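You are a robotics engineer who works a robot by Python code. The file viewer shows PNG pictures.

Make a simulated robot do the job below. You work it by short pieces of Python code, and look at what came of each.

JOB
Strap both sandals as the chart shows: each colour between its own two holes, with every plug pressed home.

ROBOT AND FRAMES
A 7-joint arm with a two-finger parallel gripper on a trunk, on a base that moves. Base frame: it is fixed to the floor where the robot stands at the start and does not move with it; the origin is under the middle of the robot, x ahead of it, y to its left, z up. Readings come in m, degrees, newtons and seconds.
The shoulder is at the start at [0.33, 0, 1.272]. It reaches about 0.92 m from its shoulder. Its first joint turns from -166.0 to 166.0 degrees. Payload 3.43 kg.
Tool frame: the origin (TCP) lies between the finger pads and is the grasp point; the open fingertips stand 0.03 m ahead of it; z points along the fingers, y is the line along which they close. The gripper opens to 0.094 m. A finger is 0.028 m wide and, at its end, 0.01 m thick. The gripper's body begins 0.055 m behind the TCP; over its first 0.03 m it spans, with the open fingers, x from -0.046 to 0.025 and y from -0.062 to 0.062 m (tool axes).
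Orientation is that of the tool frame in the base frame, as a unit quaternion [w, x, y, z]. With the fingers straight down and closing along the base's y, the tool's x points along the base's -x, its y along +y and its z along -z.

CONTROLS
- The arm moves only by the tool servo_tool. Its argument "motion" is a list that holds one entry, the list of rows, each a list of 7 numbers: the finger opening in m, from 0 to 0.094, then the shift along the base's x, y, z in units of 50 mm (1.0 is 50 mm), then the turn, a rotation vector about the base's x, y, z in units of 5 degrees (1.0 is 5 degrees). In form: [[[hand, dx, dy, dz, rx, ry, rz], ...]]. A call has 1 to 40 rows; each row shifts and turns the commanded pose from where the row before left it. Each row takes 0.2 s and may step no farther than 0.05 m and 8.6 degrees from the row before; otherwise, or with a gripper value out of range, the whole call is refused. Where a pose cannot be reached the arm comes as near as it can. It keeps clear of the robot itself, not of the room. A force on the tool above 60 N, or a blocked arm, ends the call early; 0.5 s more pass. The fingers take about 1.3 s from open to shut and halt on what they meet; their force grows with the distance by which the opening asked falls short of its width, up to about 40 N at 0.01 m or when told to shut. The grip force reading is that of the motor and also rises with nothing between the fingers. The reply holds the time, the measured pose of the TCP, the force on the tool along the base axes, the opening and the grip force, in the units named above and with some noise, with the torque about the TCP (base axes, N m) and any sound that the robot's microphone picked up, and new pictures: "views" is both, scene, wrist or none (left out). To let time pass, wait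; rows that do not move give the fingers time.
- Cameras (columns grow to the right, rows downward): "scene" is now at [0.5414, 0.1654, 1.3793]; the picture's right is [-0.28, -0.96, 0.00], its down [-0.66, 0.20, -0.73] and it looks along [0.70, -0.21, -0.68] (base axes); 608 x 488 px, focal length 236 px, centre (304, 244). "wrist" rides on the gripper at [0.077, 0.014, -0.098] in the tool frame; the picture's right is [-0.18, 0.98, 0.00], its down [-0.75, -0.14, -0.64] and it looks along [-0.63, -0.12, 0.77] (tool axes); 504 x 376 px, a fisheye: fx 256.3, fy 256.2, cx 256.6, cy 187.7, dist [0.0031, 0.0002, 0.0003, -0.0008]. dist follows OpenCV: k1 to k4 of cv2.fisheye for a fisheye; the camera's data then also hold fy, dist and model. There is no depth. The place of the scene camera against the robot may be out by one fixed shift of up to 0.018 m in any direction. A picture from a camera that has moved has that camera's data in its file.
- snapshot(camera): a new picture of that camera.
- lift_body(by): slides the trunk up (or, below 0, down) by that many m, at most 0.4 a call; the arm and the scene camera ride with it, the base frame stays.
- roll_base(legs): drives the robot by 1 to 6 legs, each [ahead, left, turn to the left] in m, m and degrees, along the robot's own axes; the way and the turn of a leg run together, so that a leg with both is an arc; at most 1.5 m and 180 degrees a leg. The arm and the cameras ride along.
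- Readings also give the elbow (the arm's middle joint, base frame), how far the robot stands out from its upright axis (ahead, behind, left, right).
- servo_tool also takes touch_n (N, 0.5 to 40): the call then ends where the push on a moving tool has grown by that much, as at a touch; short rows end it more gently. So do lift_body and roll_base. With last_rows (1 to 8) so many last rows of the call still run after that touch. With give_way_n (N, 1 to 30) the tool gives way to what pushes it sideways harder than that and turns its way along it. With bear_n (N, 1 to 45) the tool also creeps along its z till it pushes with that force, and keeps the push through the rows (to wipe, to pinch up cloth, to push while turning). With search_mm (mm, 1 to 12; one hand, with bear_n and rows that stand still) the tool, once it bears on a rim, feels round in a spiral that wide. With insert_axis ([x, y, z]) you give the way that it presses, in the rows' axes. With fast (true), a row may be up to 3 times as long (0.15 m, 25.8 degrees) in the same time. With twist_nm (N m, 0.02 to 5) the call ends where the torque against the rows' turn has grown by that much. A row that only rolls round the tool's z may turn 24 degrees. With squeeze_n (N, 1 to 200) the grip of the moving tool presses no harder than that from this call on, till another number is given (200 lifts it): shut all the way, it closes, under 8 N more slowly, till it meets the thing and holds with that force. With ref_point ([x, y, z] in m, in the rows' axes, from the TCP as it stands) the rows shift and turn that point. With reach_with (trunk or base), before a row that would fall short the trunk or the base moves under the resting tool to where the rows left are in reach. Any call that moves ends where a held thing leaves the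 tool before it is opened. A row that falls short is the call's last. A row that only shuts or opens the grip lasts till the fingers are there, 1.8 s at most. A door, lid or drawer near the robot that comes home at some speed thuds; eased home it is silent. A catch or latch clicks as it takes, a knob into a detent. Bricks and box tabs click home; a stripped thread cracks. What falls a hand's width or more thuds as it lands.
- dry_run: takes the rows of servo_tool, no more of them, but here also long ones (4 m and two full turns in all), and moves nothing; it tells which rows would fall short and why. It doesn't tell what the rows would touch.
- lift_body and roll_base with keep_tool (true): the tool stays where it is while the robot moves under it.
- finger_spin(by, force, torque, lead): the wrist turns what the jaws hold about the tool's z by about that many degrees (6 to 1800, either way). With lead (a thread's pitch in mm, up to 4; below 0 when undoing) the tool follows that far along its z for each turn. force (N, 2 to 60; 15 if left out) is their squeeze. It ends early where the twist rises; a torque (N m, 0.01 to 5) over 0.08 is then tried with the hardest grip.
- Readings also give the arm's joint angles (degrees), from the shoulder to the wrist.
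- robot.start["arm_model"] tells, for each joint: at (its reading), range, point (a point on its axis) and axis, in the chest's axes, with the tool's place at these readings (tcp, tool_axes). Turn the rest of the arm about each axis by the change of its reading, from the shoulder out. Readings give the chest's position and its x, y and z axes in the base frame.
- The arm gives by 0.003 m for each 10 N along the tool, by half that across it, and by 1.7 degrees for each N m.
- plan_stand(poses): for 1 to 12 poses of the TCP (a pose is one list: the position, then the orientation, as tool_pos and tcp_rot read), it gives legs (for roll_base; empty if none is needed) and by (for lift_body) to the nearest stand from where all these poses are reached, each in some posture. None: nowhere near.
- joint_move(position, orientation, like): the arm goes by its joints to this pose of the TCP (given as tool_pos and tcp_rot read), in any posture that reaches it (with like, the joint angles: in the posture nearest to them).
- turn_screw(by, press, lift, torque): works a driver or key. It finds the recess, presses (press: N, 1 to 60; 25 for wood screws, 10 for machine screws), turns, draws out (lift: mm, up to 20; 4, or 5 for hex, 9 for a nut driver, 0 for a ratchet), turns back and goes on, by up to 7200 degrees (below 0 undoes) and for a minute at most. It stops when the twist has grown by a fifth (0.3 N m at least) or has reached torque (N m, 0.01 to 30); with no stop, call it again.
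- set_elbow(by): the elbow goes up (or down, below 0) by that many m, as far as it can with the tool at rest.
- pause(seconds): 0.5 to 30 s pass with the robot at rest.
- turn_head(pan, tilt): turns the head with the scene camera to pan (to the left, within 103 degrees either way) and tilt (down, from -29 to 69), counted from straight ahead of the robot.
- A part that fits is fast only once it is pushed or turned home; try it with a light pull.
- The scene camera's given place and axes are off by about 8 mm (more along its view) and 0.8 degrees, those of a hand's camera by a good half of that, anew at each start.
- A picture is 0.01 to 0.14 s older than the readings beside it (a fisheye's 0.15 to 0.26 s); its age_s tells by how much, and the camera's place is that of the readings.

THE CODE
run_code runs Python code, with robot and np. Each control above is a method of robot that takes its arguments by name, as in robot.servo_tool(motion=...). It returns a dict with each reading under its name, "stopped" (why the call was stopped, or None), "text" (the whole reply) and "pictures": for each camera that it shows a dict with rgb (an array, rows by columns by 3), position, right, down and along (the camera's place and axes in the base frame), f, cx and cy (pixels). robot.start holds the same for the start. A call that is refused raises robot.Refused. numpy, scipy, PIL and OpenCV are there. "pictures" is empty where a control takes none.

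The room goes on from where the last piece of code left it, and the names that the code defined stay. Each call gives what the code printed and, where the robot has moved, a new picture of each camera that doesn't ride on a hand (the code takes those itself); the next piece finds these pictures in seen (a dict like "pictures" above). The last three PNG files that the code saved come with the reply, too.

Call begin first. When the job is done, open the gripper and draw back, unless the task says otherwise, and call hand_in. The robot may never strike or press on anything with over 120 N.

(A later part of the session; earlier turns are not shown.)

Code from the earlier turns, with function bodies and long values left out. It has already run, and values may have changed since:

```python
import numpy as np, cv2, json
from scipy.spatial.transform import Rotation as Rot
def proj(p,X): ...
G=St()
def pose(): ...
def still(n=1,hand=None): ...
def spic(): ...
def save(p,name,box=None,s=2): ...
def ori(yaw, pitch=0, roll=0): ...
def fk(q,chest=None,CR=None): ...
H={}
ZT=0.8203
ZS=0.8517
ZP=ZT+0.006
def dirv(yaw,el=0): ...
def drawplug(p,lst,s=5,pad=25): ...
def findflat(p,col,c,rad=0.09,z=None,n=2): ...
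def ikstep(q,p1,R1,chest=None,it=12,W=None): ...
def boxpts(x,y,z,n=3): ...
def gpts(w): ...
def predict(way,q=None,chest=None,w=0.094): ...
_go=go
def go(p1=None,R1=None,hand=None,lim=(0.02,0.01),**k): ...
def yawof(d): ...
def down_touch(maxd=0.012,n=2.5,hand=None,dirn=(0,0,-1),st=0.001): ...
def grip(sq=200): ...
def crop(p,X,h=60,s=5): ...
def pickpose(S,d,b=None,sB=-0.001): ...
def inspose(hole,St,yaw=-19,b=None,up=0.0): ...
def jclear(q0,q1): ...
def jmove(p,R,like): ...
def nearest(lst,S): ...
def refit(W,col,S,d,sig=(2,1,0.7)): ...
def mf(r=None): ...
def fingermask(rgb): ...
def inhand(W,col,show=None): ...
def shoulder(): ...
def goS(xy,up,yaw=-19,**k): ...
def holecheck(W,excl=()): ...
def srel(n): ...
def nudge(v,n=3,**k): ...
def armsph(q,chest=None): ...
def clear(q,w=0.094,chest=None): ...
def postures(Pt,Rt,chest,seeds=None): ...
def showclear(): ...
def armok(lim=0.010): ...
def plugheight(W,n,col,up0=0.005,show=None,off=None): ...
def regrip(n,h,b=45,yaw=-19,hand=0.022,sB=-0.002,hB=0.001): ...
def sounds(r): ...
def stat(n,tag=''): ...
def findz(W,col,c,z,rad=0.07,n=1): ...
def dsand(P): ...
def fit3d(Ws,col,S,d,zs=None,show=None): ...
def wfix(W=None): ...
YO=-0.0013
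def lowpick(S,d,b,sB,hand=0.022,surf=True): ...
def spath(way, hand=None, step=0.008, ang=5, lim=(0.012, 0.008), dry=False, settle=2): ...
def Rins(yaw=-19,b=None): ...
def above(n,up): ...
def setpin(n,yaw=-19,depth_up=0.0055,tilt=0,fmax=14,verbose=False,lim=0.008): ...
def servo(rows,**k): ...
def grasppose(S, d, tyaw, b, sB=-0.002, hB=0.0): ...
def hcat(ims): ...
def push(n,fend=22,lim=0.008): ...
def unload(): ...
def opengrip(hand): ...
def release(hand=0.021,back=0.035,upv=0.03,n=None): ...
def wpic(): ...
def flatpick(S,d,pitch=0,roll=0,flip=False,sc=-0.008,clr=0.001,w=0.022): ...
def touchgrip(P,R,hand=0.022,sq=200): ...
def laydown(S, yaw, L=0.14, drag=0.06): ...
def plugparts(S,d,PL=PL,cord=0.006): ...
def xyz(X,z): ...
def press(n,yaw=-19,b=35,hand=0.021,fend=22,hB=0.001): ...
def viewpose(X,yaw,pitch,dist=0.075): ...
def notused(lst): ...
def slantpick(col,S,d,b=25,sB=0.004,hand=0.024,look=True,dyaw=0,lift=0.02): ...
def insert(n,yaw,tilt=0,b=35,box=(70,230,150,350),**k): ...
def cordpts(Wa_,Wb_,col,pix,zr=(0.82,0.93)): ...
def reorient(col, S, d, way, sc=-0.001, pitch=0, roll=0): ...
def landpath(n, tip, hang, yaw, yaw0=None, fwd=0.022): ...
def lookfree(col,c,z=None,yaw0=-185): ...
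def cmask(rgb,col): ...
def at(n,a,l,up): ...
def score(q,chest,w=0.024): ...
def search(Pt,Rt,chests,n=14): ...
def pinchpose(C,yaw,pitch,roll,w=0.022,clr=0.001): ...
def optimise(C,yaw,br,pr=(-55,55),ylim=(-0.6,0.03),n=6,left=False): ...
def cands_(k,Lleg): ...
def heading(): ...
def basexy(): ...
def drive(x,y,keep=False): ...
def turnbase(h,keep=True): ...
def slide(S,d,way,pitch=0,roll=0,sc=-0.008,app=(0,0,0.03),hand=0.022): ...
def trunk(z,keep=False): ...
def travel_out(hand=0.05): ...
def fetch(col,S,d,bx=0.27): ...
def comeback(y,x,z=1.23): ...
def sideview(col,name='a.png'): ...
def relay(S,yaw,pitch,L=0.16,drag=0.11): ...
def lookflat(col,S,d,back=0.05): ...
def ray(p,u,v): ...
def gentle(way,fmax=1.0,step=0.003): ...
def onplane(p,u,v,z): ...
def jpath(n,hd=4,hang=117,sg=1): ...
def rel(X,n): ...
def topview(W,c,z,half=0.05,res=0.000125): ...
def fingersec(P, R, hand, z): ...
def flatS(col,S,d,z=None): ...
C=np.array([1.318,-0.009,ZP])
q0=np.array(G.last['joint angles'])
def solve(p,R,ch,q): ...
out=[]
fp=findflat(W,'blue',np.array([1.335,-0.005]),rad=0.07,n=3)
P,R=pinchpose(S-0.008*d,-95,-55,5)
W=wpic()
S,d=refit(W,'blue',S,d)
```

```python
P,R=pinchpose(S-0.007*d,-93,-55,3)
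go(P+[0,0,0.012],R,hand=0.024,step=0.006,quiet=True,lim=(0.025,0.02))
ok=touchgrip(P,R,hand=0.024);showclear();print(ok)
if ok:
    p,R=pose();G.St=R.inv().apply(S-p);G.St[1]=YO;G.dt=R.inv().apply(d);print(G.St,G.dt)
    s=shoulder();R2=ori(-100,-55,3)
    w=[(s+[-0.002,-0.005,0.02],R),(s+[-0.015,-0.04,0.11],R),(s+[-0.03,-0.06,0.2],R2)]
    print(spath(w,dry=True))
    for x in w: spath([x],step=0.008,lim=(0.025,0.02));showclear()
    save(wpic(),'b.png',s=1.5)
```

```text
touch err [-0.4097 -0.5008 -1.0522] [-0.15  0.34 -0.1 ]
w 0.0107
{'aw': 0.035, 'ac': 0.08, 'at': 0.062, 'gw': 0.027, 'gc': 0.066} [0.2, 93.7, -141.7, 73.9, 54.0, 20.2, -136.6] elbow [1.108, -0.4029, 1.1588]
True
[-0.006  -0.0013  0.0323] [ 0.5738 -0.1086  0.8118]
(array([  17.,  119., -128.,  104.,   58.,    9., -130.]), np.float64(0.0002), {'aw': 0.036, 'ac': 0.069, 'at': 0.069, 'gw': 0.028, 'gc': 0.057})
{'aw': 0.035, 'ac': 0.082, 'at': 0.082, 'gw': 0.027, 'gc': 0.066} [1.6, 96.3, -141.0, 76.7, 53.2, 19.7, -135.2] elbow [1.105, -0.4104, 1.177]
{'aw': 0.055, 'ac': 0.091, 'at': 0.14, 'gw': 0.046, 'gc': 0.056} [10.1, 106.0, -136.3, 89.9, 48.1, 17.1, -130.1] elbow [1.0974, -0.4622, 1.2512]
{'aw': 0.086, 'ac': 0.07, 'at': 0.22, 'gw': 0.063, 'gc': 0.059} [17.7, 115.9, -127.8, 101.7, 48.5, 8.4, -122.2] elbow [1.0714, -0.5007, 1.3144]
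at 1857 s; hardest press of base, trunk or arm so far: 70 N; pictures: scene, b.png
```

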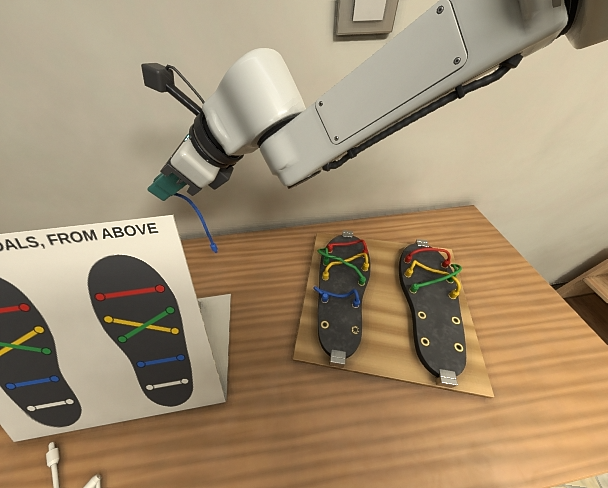

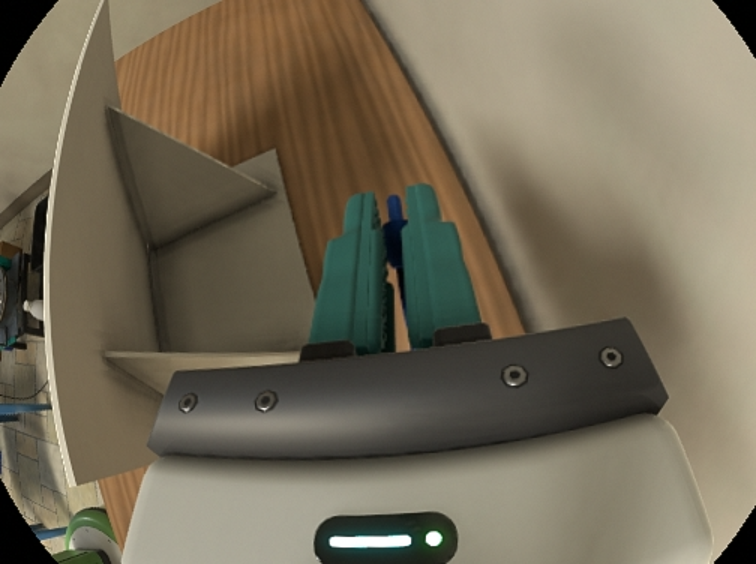

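```python
w=[(np.array([1.27,-0.17,1.08]),ori(-115,-55)),(np.array([1.22,-0.24,1.08]),ori(-140,-55))]
print(spath(w,dry=True));spath(w,step=0.012,lim=(0.025,0.02));showclear()
drive(0.15,-0.43);trunk(1.23);print(shoulder())
R=ori(-150,-55);dd=pose()[1].apply(G.dt);print('plug dir',yawof(R.apply(G.dt)),R.apply(G.dt))
G.dt[1]=0;G.dt/=np.linalg.norm(G.dt)
Sl=np.array([1.0,-0.205,ZP]);dl=dirv(30)
w=[(xyz(Sl-0.085*dl,ZT+0.185),R),(xyz(Sl-0.075*dl,ZT+0.155),R),(xyz(Sl-0.01*dl,ZT+0.04),R),(xyz(Sl,ZT+0.018),R)]
print(spath(w,dry=True));spath(w[:1],step=0.012);servo(still(4));spath(w[1:],step=0.008);showclear()
```

```text
(array([  53.,  108., -101.,  140.,   33.,  -42.,  -97.]), np.float64(0.0001), {'aw': 0.089, 'ac': 0.071, 'at': 0.223, 'gw': 0.065, 'gc': 0.055})
{'aw': 0.219, 'ac': 0.154, 'at': 0.267, 'gw': 0.152, 'gc': 0.101} [52.8, 106.7, -101.7, 140.5, 32.4, -43.1, -97.9] elbow [0.9828, -0.6871, 1.2799]
base [ 0.1459 -0.4319] 0.7 None
[ 0.9597 -0.2403  1.1266]
plug dir 36.2334943656201 [0.8066 0.5911 0.0044]
(array([  39.,   68., -126.,  111.,   -8.,  -50.,  -88.]), np.float64(0.0002), {'aw': 0.451, 'ac': 0.151, 'at': 0.069, 'gw': 0.373, 'gc': 0.053})
{'aw': 0.452, 'ac': 0.152, 'at': 0.069, 'gw': 0.374, 'gc': 0.053} [39.3, 68.8, -126.6, 110.8, -8.5, -50.3, -87.6] elbow [0.7546, -0.6137, 1.0761]
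at 1875 s; hardest press of base, trunk or arm so far: 70 N; pictures: scene
```

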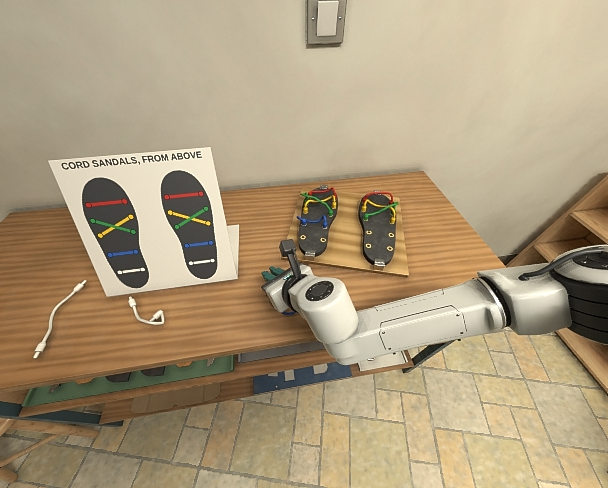

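```python
r=down_touch(0.012,2.5);print(r['stopped'],shoulder()[2]-ZT);opengrip(0.026);go(pose()[0]+[0,0,0.04],hand=0.026,quiet=True,step=0.008)
go([0.99,-0.24,0.97],ori(-190,-30),hand=0.065,quiet=True)
go(*viewpose(np.array([0.96,-0.24,ZP]),-260,-10,0.13),quiet=True);showclear()
W=wpic();fp=findflat(W,'blue',np.array([0.95,-0.24]),rad=0.11,n=3);save(W,'b.png',s=2)
```

```text
None 0.004836987673766946
{'aw': 0.377, 'ac': 0.142, 'at': 0.214, 'gw': 0.379, 'gc': 0.097} [21.4, 80.7, -93.4, 106.4, 77.8, -99.1, -14.1] elbow [0.8305, -0.524, 1.1676]
blue [ 1.0032 -0.2051  0.8263] yaw 27.0 sc 0.81 e 0.022
blue [ 0.912  -0.2862  0.8263] yaw 178.8 sc 0.64 e 0.136
blue [ 0.9881 -0.2128  0.8263] yaw -152.9 sc 0.58 e 0.081
at 1886 s; hardest press of base, trunk or arm so far: 70 N; pictures: scene, b.png
```

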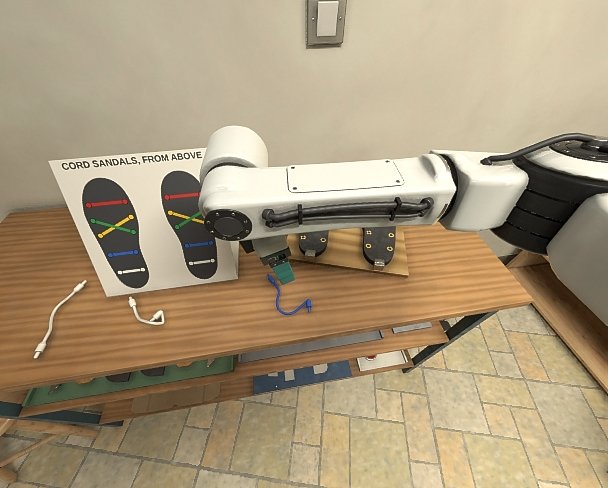

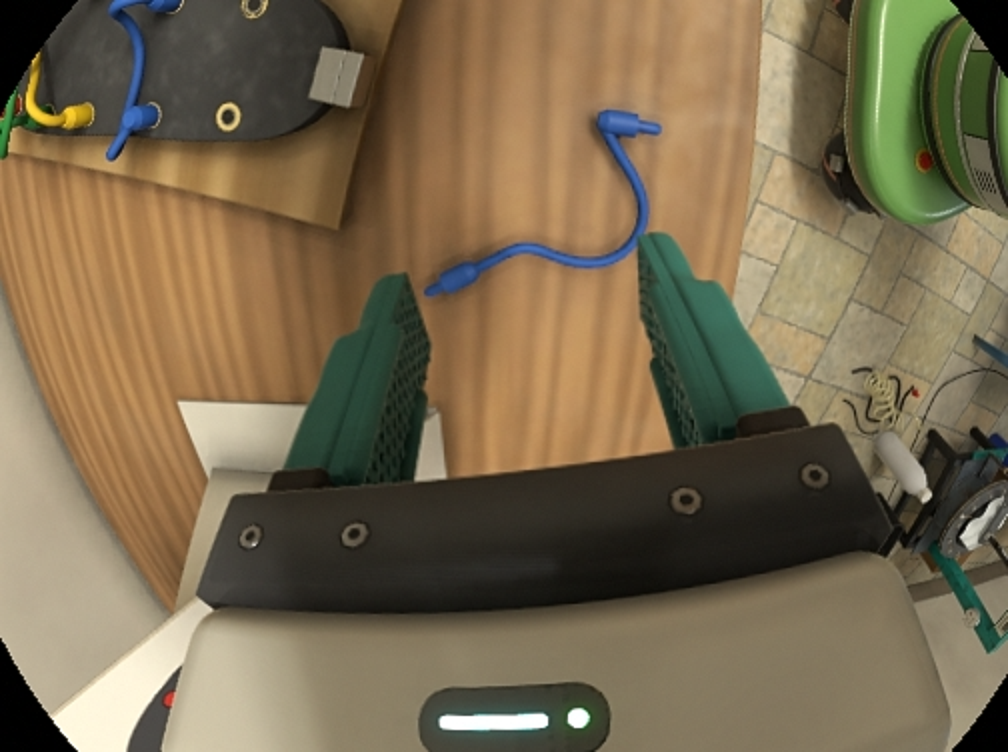

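```python
S,d=fp[0]
slantpick('blue',S,d,b=25,look=True);showclear();ims=G.ims
s=shoulder()
w=[(s+[-0.03,-0.02,0.08],ori(-333,25)),(np.array([0.96,-0.26,1.02]),ori(-300,15)),(np.array([0.98,-0.38,1.04]),ori(-200,5))]
print(spath(w,dry=True));spath(w,step=0.012);servo(still(4))
A=spic();save(hcat(ims+[crop(A,shoulder()-[0,0,0.07],50,4)]),'a.png',s=1);showclear()
```

```text
refit [ 0.384   0.2481 -0.078 ] e 0.013
refit [-2.147  -2.2097 -0.0141] e 0.046
touch: err mm [-0.9659  1.0845 -0.2059] along -0.4 [-2.77 -0.96  3.59]
grip w 0.0106 along 1.9 [-0.74  0.34  3.49]
St [-6.8973 -1.3    31.4366] b 24.9
{'aw': 0.409, 'ac': 0.122, 'at': 0.125, 'gw': 0.376, 'gc': 0.052} [32.3, 61.4, -100.4, 111.1, 39.0, -77.4, 57.1] elbow [0.7673, -0.5626, 1.0421]
(array([  42.,   87.,  -79.,  107.,   95., -102.,  -94.]), np.float64(0.0001), {'aw': 0.326, 'ac': 0.127, 'at': 0.132, 'gw': 0.294, 'gc': 0.055})
{'aw': 0.323, 'ac': 0.272, 'at': 0.304, 'gw': 0.292, 'gc': 0.244} [42.3, 89.1, -81.0, 106.5, 97.0, -99.3, -94.3] elbow [0.7747, -0.6429, 1.2332]
at 1913 s; hardest press of base, trunk or arm so far: 70 N; pictures: scene, a.png
```

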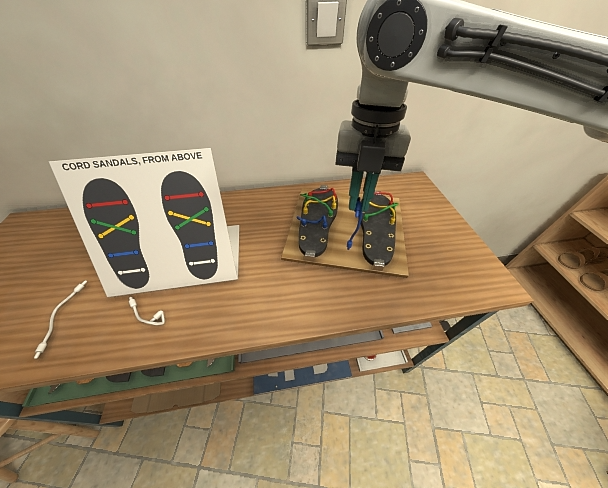

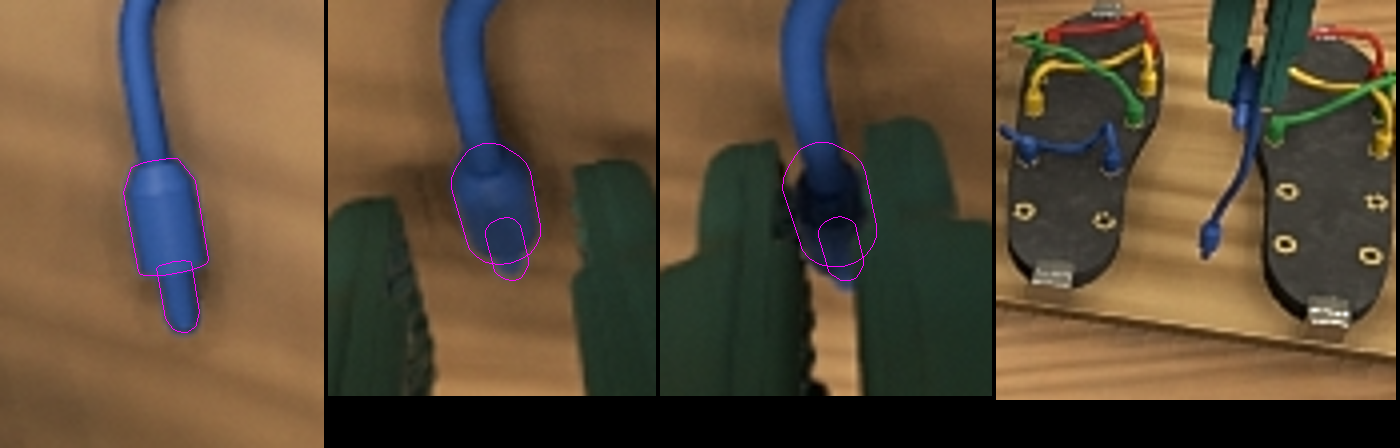

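```python
G.St=G.St+0.002*G.dt
R=Rins(12)
w=[(at('R4r',-72,128,140),R),(at('R4r',-62,112,104),R),(at('R4r',-42,76,74),R),(at('R4r',3,-6,28),R),(at('R4r',0,0,26),R)]
print(spath(w,dry=True));spath(w[:1],step=0.01);servo(still(4));spath(w[1:],step=0.006);showclear();stat('R4r')
A=spic();save(crop(A,shoulder()-[0.0,-0.04,0.02],40,8),'a.png',s=1);save(wpic(),'b.png',box=(40,40,400,290),s=3)
```

```text
(array([  80.,   62., -118.,  105.,  -11.,  -26., -106.]), np.float64(0.0001), {'aw': 0.338, 'ac': 0.275, 'at': 0.064, 'gw': 0.3, 'gc': 0.244})
{'aw': 0.41, 'ac': 0.401, 'at': 0.064, 'gw': 0.312, 'gc': 0.369} [79.8, 62.5, -117.9, 104.7, -11.2, -25.6, -104.8] elbow [0.5684, -0.7354, 1.0431]
 S [ 0.2 -0.2 24.4] F [-0.06 -0.09  0.45] w 0.0106
at 1926 s; hardest press of base, trunk or arm so far: 70 N; pictures: scene, a.png, b.png
```

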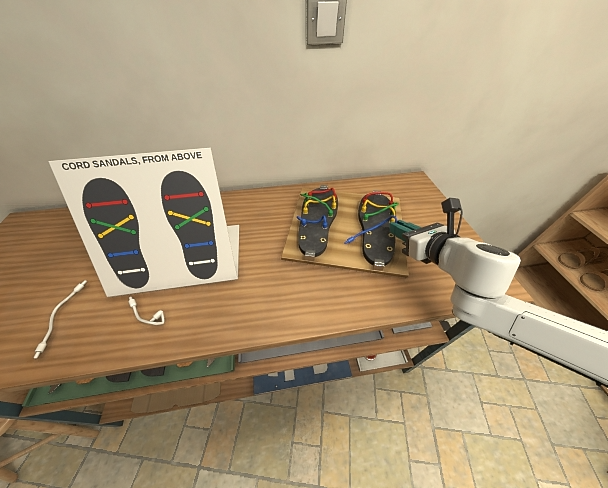

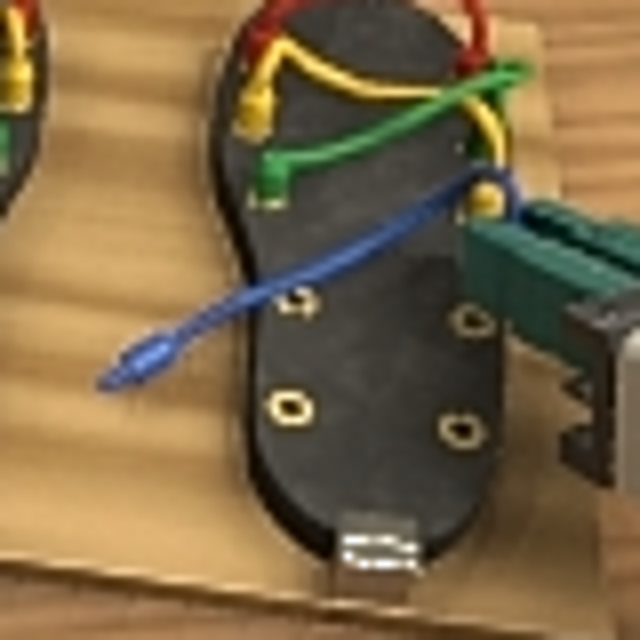

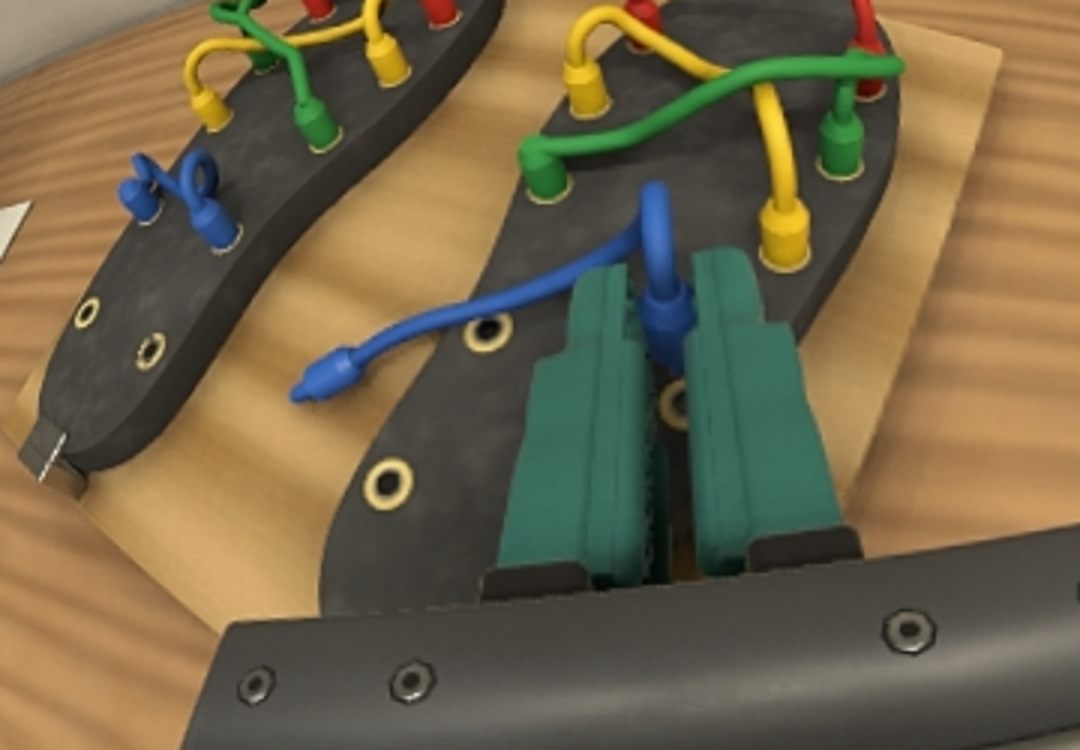

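```python
ok=insert('R4r',12,depth_up=0.0055);print(ok)
W=wpic();save(W,'b.png',box=(40,40,400,290),s=3)
```

```text
rings 1 [0.3389 0.5224 0.    ] [0. 0. 0.]
16.1/0 15.7/-1 14.2/-0 13.0/0 11.1/1 10.0/1 7.8/3 7.4/4 5.8/5 6.4/6 6.1/7 5.3/9
set S [-0.4  1.1  5.3] F [-2.96  1.12  9.26] w 0.0106   
{'aw': 0.41, 'ac': 0.4, 'at': 0.041, 'gw': 0.313, 'gc': 0.368} [80.6, 58.7, -117.7, 101.3, -14.2, -22.6, -105.2] elbow [0.5586, -0.7252, 1.0226]
4.7/2 4.7/4 4.7/7 5.4/9 5.1/10 0.4/10 2.1/9 SNAP 0.6/10 0.5/15 0.5/19 0.4/21 0.4/24
pressed S [-0.2  1.   0.4] F [-0.95 -1.32 24.26] w 0.0106   
snap True
opened S [-0.1  1.   0.2] F [-0.1  -0.24 -0.15] w 0.0207   
!! go: err 0.005 0.37 None
True
at 1965 s; hardest press of base, trunk or arm so far: 70 N; pictures: scene, a.png, b.png
```

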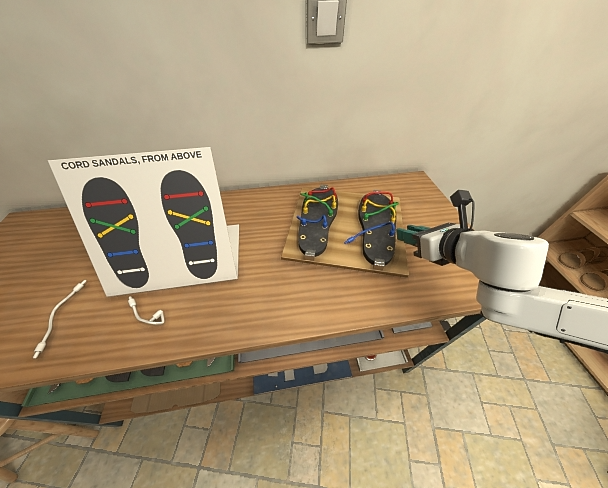

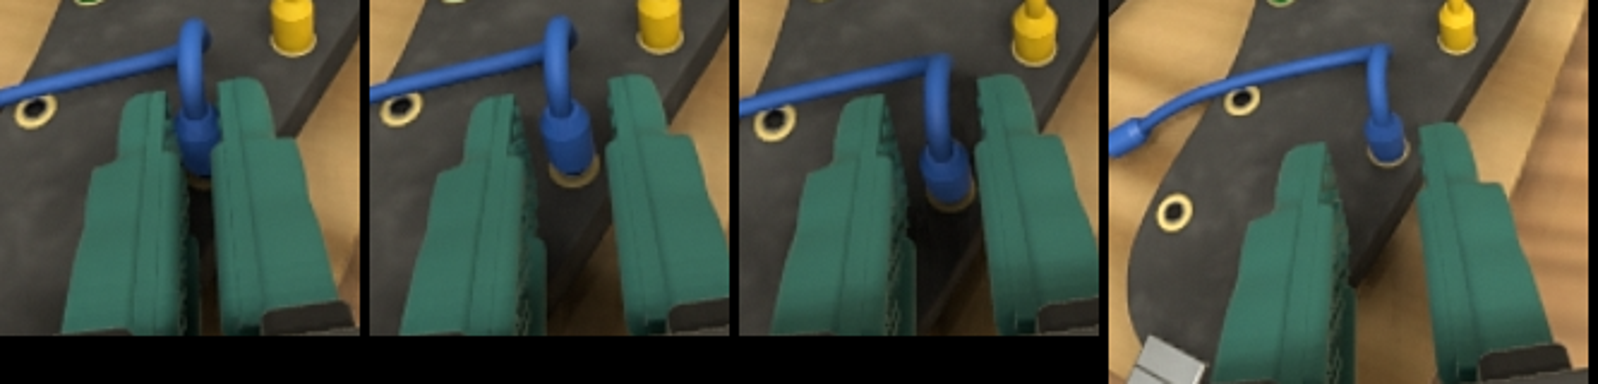

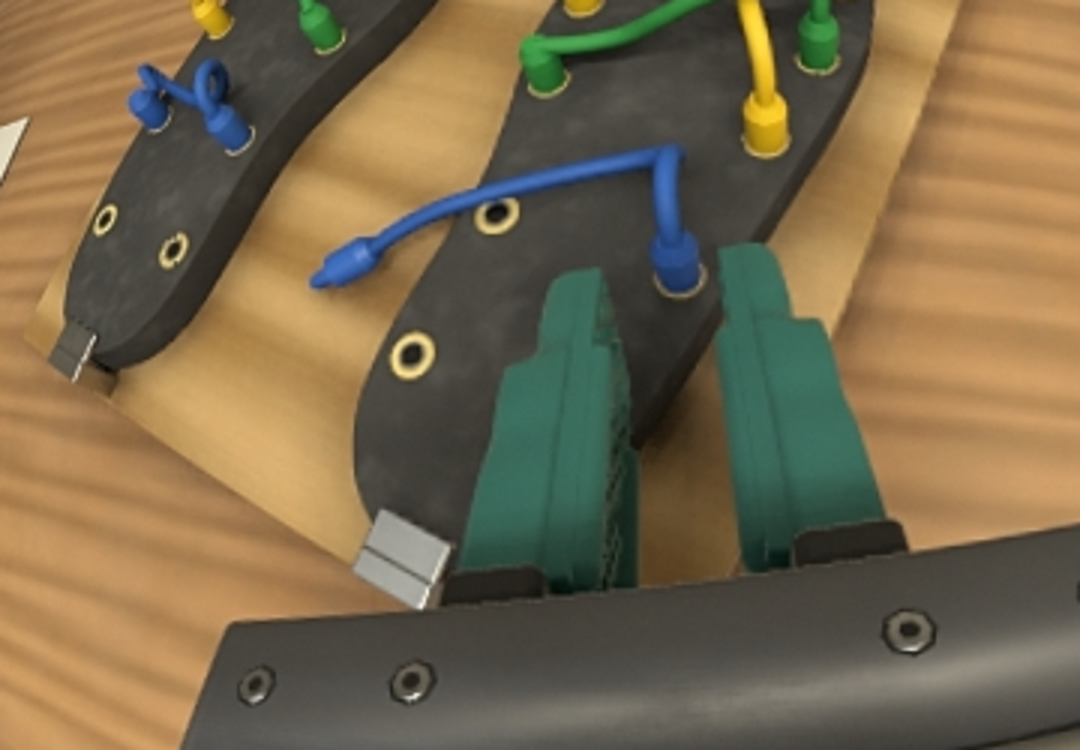

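```python
S,d=lookfree('blue',at('R4r',-30,108,0)[:2],z=0.841,yaw0=-215)
print(S,rel(S,'R4r'),yawof(d),np.degrees(np.arcsin(d[2])),G.W2['off']);showclear()
im,px=topview(G.W2,S,ZS)
P,R=pickpose(S,d,25,0.004)
for poly in fingersec(P,R,0.024,ZS): cv2.polylines(im,[np.array([px(p) for p in poly])],True,(255,0,255),1)
cv2.line(im,px(S-0.018*d),px(S+0.012*d),(0,255,255),1)
save(im,'a.png',s=1)
print('corner z',[(P+R.apply([x,0,0.03]))[2] for x in(-0.014,0.014)],'tip z',(S+0.012*d)[2])
```

```text
rings 1 [0.9231 0.323  0.    ] [0. 0. 0.]
blue [ 1.0746 -0.4219  0.841 ] yaw 109.2 sc 0.84 e 0.015
blue [ 1.0803 -0.4378  0.841 ] yaw -69.7 sc 0.56 e 0.073
rings 3 [-0.056  -0.0429  0.    ] [0.0749 0.0164 0.    ]
blue S [ 1.075  -0.4216  0.8382] yaw 106.1 el -20.0 e 0.017 z-ZS -13.5
[ 1.075  -0.4216  0.8382] [-30.6905 110.7689 -13.4734] 106.05298145111168 -20.02910079599277 [-0.0001 -0.      0.    ]
{'aw': 0.263, 'ac': 0.21, 'at': 0.163, 'gw': 0.259, 'gc': 0.226} [33.7, 66.3, -78.0, 86.7, 58.2, -103.6, -61.4] elbow [0.7821, -0.5853, 1.0859]
corner z [np.float64(0.8423370773215357), np.float64(0.8399108840540386)] tip z 0.8341165927559507
at 1971 s; hardest press of base, trunk or arm so far: 70 N; pictures: scene, b.png, c.png, a.png
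```

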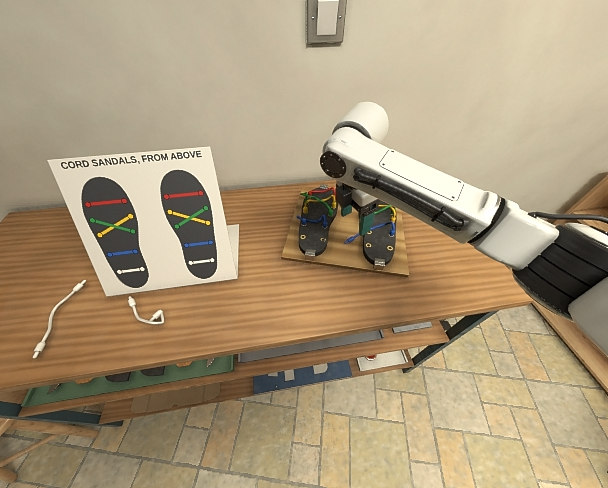

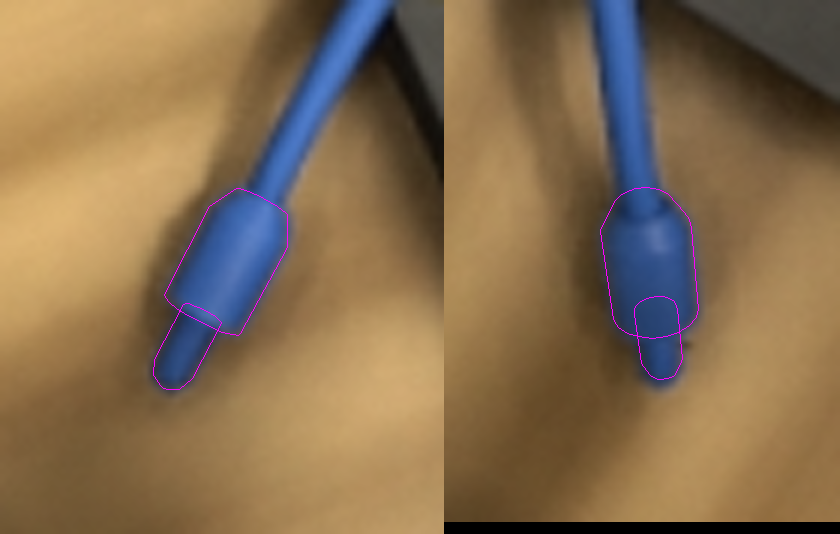

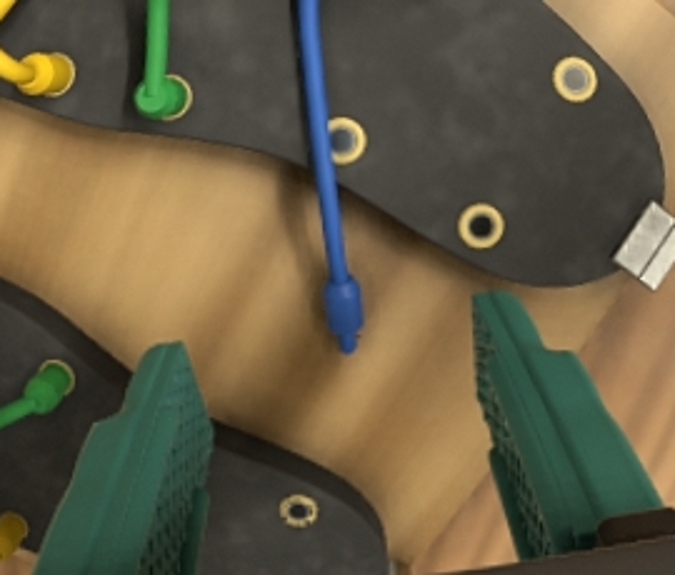

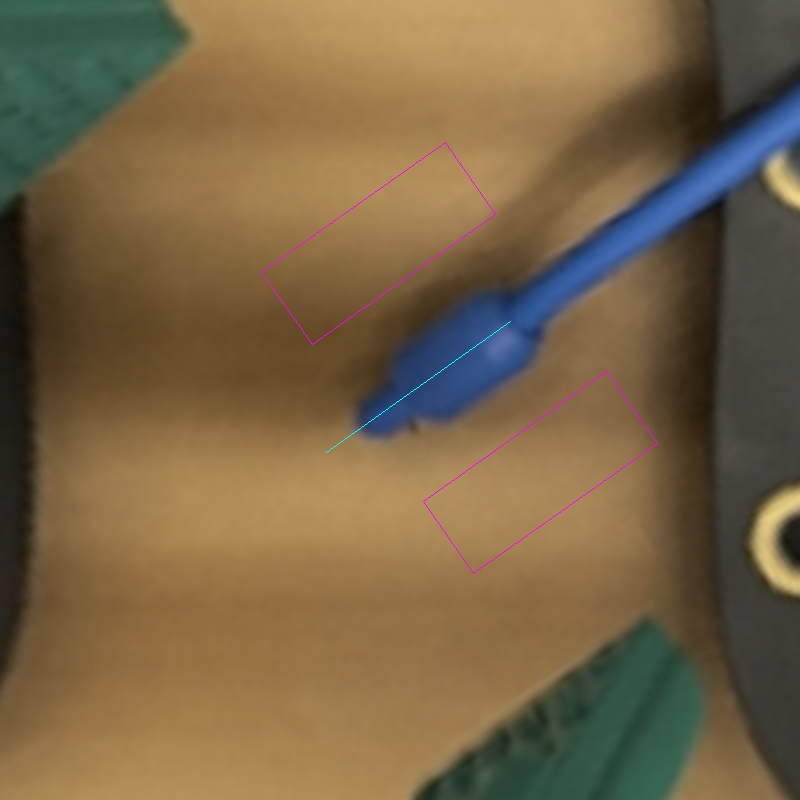

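```python
def airpick(col,S,d,b=25,sB=0.004,hand=0.024,deeper=0.0008,lift=0.02):
    P,R=pickpose(S,d,b,sB)
    go(P+[0,0,0.04],R,hand=hand,step=0.015,ang=5,quiet=True);go(P+[0,0,0.016],R,hand=hand,step=0.006,quiet=True,fix=1)
    W=wpic();S2,d2=refit(W,col,S,d,sig=(1.5,0.7));lat=np.cross([0,0,1],d);lat/=np.linalg.norm(lat)
    S=S+lat*np.clip((S2-S)@lat,-0.002,0.002);a=drawplug(W,[(S,d)],pad=30,s=4)
    P,R=pickpose(S,d,b,sB);P=P-YO*R.apply([0,1,0])-[0,0,deeper]
    for dz in (0.008,0.004,0.0):
        _go(P+[0,0,dz],R,hand=hand,step=0.003,quiet=True,fix=2 if dz==0 else 0);assert np.linalg.norm(mf())<4,mf()
    print('err',(pose()[0]-P)*1000,mf());grip();p2,R2=pose();w=G.last['gripper_width'];print('w',w,'err',(p2-P)*1000,mf())
    St=R2.inv().apply(S-p2);St[1]=YO;dt=R2.inv().apply(d);dt[1]=0;dt/=np.linalg.norm(dt)
    G.St,G.dt=St,dt;G.b=np.degrees(np.arcsin(dt[2]));print('St',St*1000,'b %.1f'%G.b);assert 0.008<w<0.0125
    spath([(shoulder()+[0,0,lift],pose()[1])],step=0.006)
    W=wpic();c=drawplug(W,[(shoulder(),pose()[1].apply(G.dt))],pad=30,s=4);G.ims=[a,c];save(hcat(G.ims),'a.png',s=1.3)
airpick('blue',S+G.W2['off'],d,lift=0.028);showclear();save(wpic(),'b.png',box=(100,0,440,280),s=2.5)
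```

```text
refit [ 0.9301 -0.0814  0.0138] e 0.048
err [0.2699 0.7346 1.4889] [-0.11  0.11  0.04]
w 0.0102 err [0.4699 0.7346 1.0889] [ 0.12 -0.12  0.16]
St [-7.3789 -1.3    33.8232] b 24.9
{'aw': 0.255, 'ac': 0.238, 'at': 0.127, 'gw': 0.258, 'gc': 0.247} [35.7, 61.8, -73.4, 82.7, 63.6, -98.4, -64.5] elbow [0.7659, -0.5878, 1.0651]
at 1983 s; hardest press of base, trunk or arm so far: 70 N; pictures: scene, a.png, b.png
```

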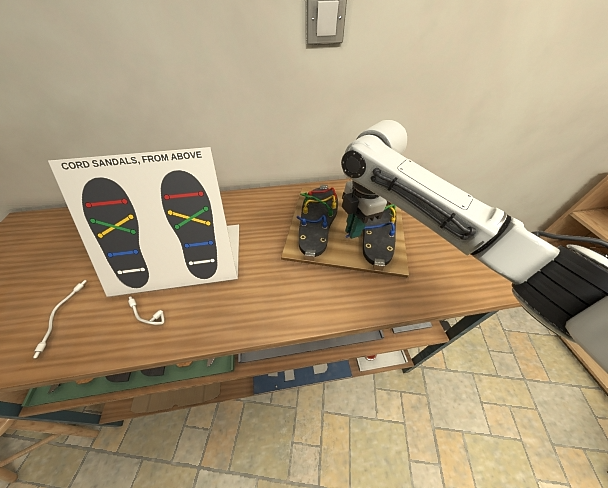

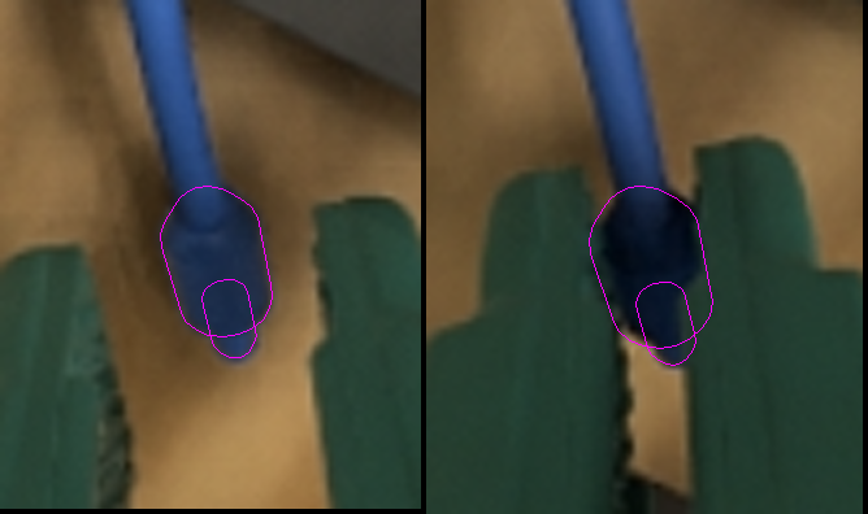

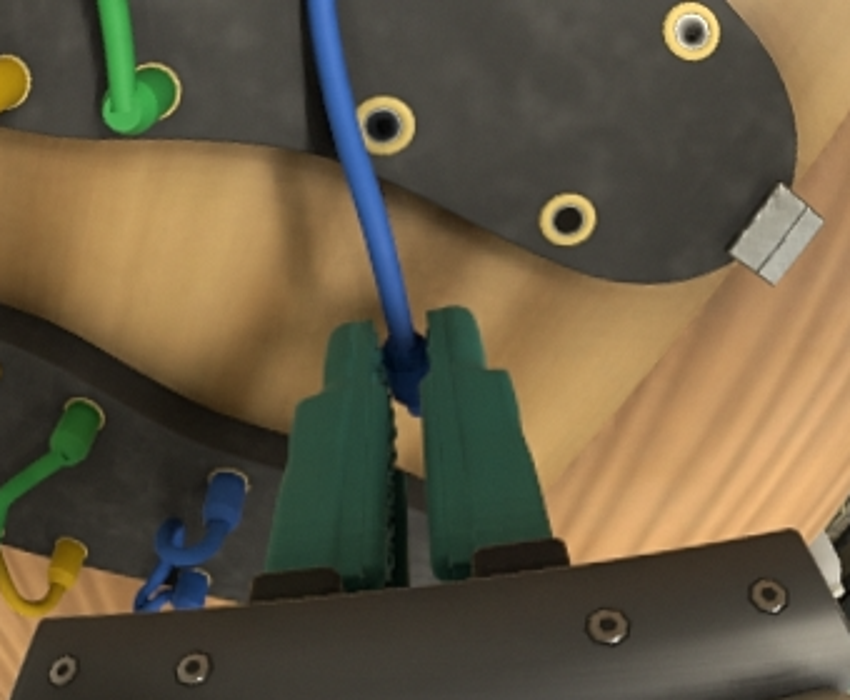

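```python
w=[(at('R4l',-24,36,22),ori(-238,-10)),(at('R4l',-8,14,22),ori(-224,-32)),(at('R4l',4,-2,24),ori(-220,-48)),(at('R4l',0,0,24),Rins(-40))]
print(spath(w,dry=True));ims=[]
for i,x in enumerate(w):
    spath([x],step=0.005);ims.append(wpic()['rgb'][20:240,170:400]);print(mf())
save(np.vstack([hcat(ims[:2]),hcat(ims[2:])]),'b.png',s=2.4);showclear()
```

```text
(array([  42.,   65., -117.,   99.,   -0.,  -97.,  -64.]), np.float64(0.0), {'aw': 0.257, 'ac': 0.204, 'at': 0.063, 'gw': 0.258, 'gc': 0.221})
[-0.04  0.32  0.16]
[ 0.09  0.08 -0.46]
[ 0.02 -0.32  0.11]
[-0.11 -0.13 -0.19]
{'aw': 0.366, 'ac': 0.205, 'at': 0.064, 'gw': 0.292, 'gc': 0.223} [42.2, 65.6, -116.7, 98.9, -0.1, -97.7, -64.2] elbow [0.746, -0.6204, 1.0607]
at 1991 s; hardest press of base, trunk or arm so far: 70 N; pictures: scene, b.png
```

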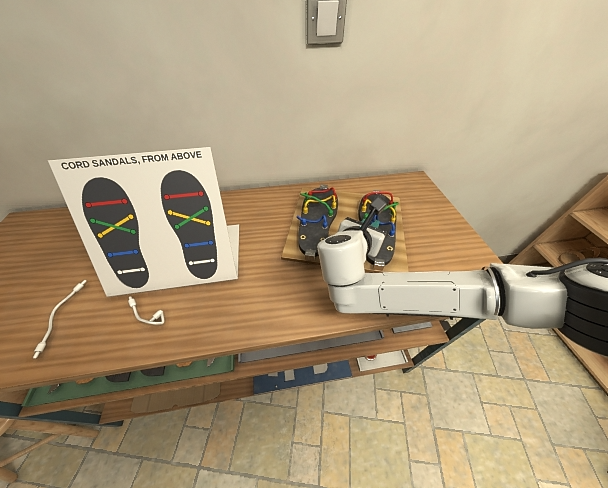

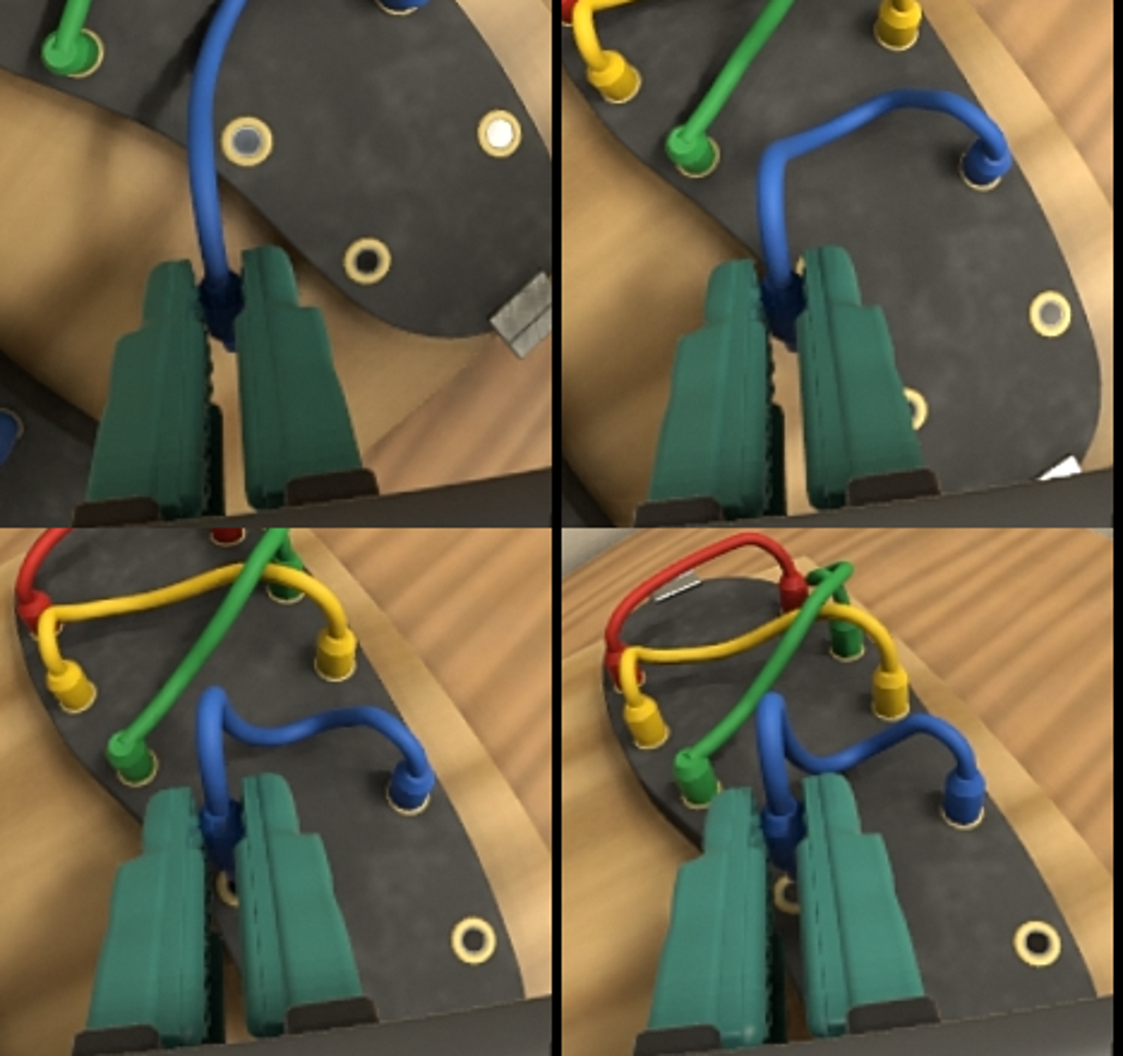

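```python
ok=insert('R4l',-40,depth_up=0.0055);print(ok)
W=wpic();save(W,'b.png',box=(130,20,480,290),s=3)
```

```text
rings 2 [-0.5951  1.0492  0.    ] [0.0083 0.6562 0.    ]
14.8/-1 12.6/0 12.0/0 11.8/4 11.7/6 10.1/10
set S [-0.2  0.5 10.1] F [ 0.76 -1.38  9.98] w 0.0102   
{'aw': 0.366, 'ac': 0.199, 'at': 0.046, 'gw': 0.291, 'gc': 0.22} [41.6, 64.3, -117.8, 96.5, -1.8, -96.4, -62.7] elbow [0.7406, -0.6168, 1.0528]
NOT SET
False
at 1999 s; hardest press of base, trunk or arm so far: 70 N; pictures: scene, a.png, b.png
```

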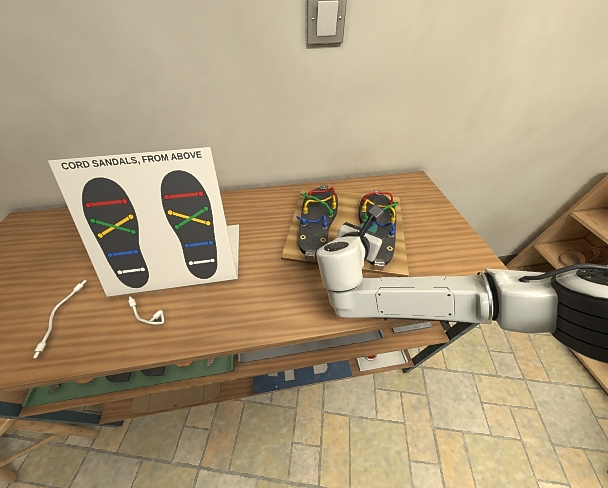

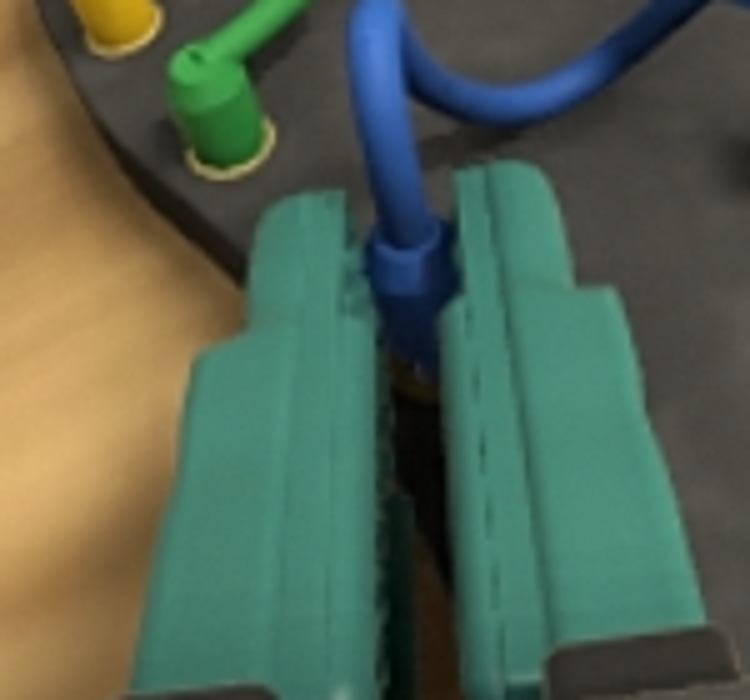

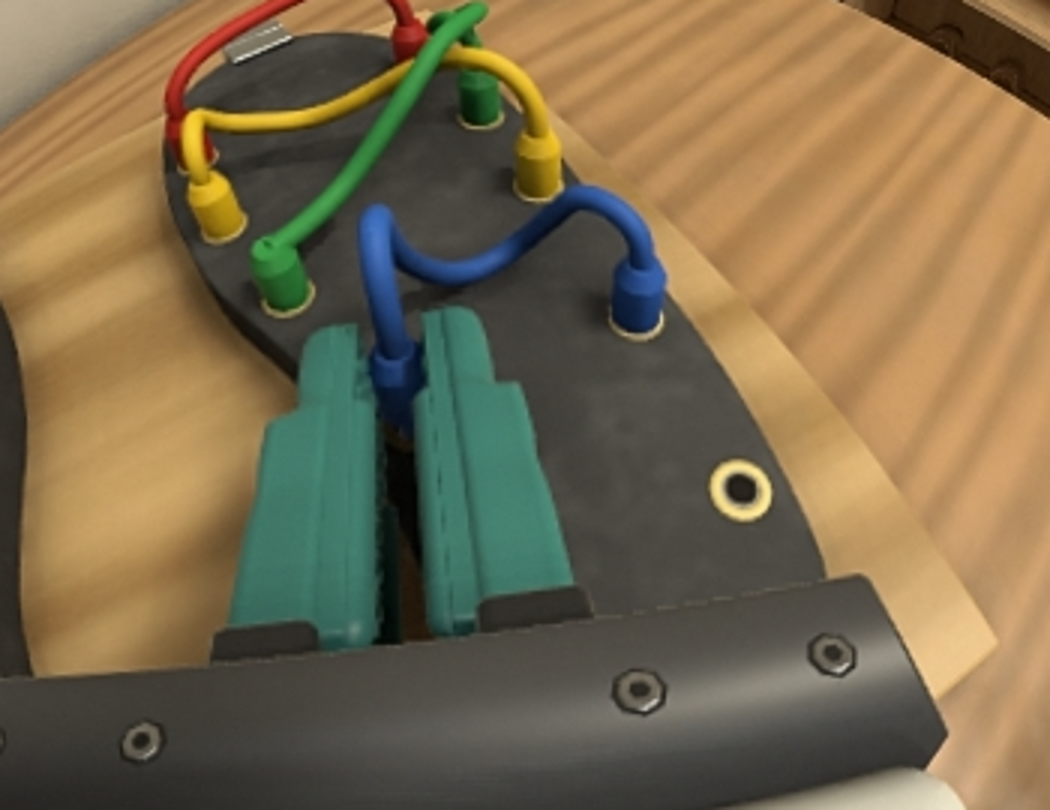

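```python
spath([(shoulder()+[0,0,0.008],pose()[1])],step=0.003,settle=4);stat('R4l')
def ov(W,n,s=9):
    S=shoulder();dw=pose()[1].apply(G.dt);c=proj(W,S+0.008*dw).astype(int);x0,y0=c[0]-30,c[1]-35
    im=cv2.resize(W['rgb'][y0:y0+75,x0:x0+60],None,fx=s,fy=s,interpolation=cv2.INTER_CUBIC);im=(255*(im/255.)**0.6).astype(np.uint8)
    f=lambda X:((proj(W,X)-[x0,y0]+0.5)*s).astype(np.int32)
    a=np.linspace(0,2*np.pi,40);cir=np.c_[np.cos(a),np.sin(a),0*a]
    for r in (0.0032,0.007): cv2.polylines(im,[f(H[n]+r*cir)],True,(0,255,255),1)
    u=np.cross(dw,[0,1,0]);u/=np.linalg.norm(u);v=np.cross(dw,u);ring=lambda s_,r:S+s_*dw+r*(np.outer(np.cos(a),u)+np.outer(np.sin(a),v))
    for s_,r in ((-0.018,0.004),(-0.013,0.006),(0,0.006),(0.0095,0.003)): cv2.polylines(im,[f(ring(s_,r))],True,(255,0,255),1)
    return im
ims=[ov(wpic(),'R4l')]
spath([(shoulder()+0.012*dirv(-40)+[0,0,0.002],pose()[1])],step=0.003,settle=4);ims.append(ov(wpic(),'R4l'))
save(hcat(ims),'a.png',s=1)
```

```text
S [-0.5  1.5 14.7] F [-0.21 -0.03 -0.12] w 0.0102
at 2004 s; hardest press of base, trunk or arm so far: 70 N; pictures: scene, a.png
```

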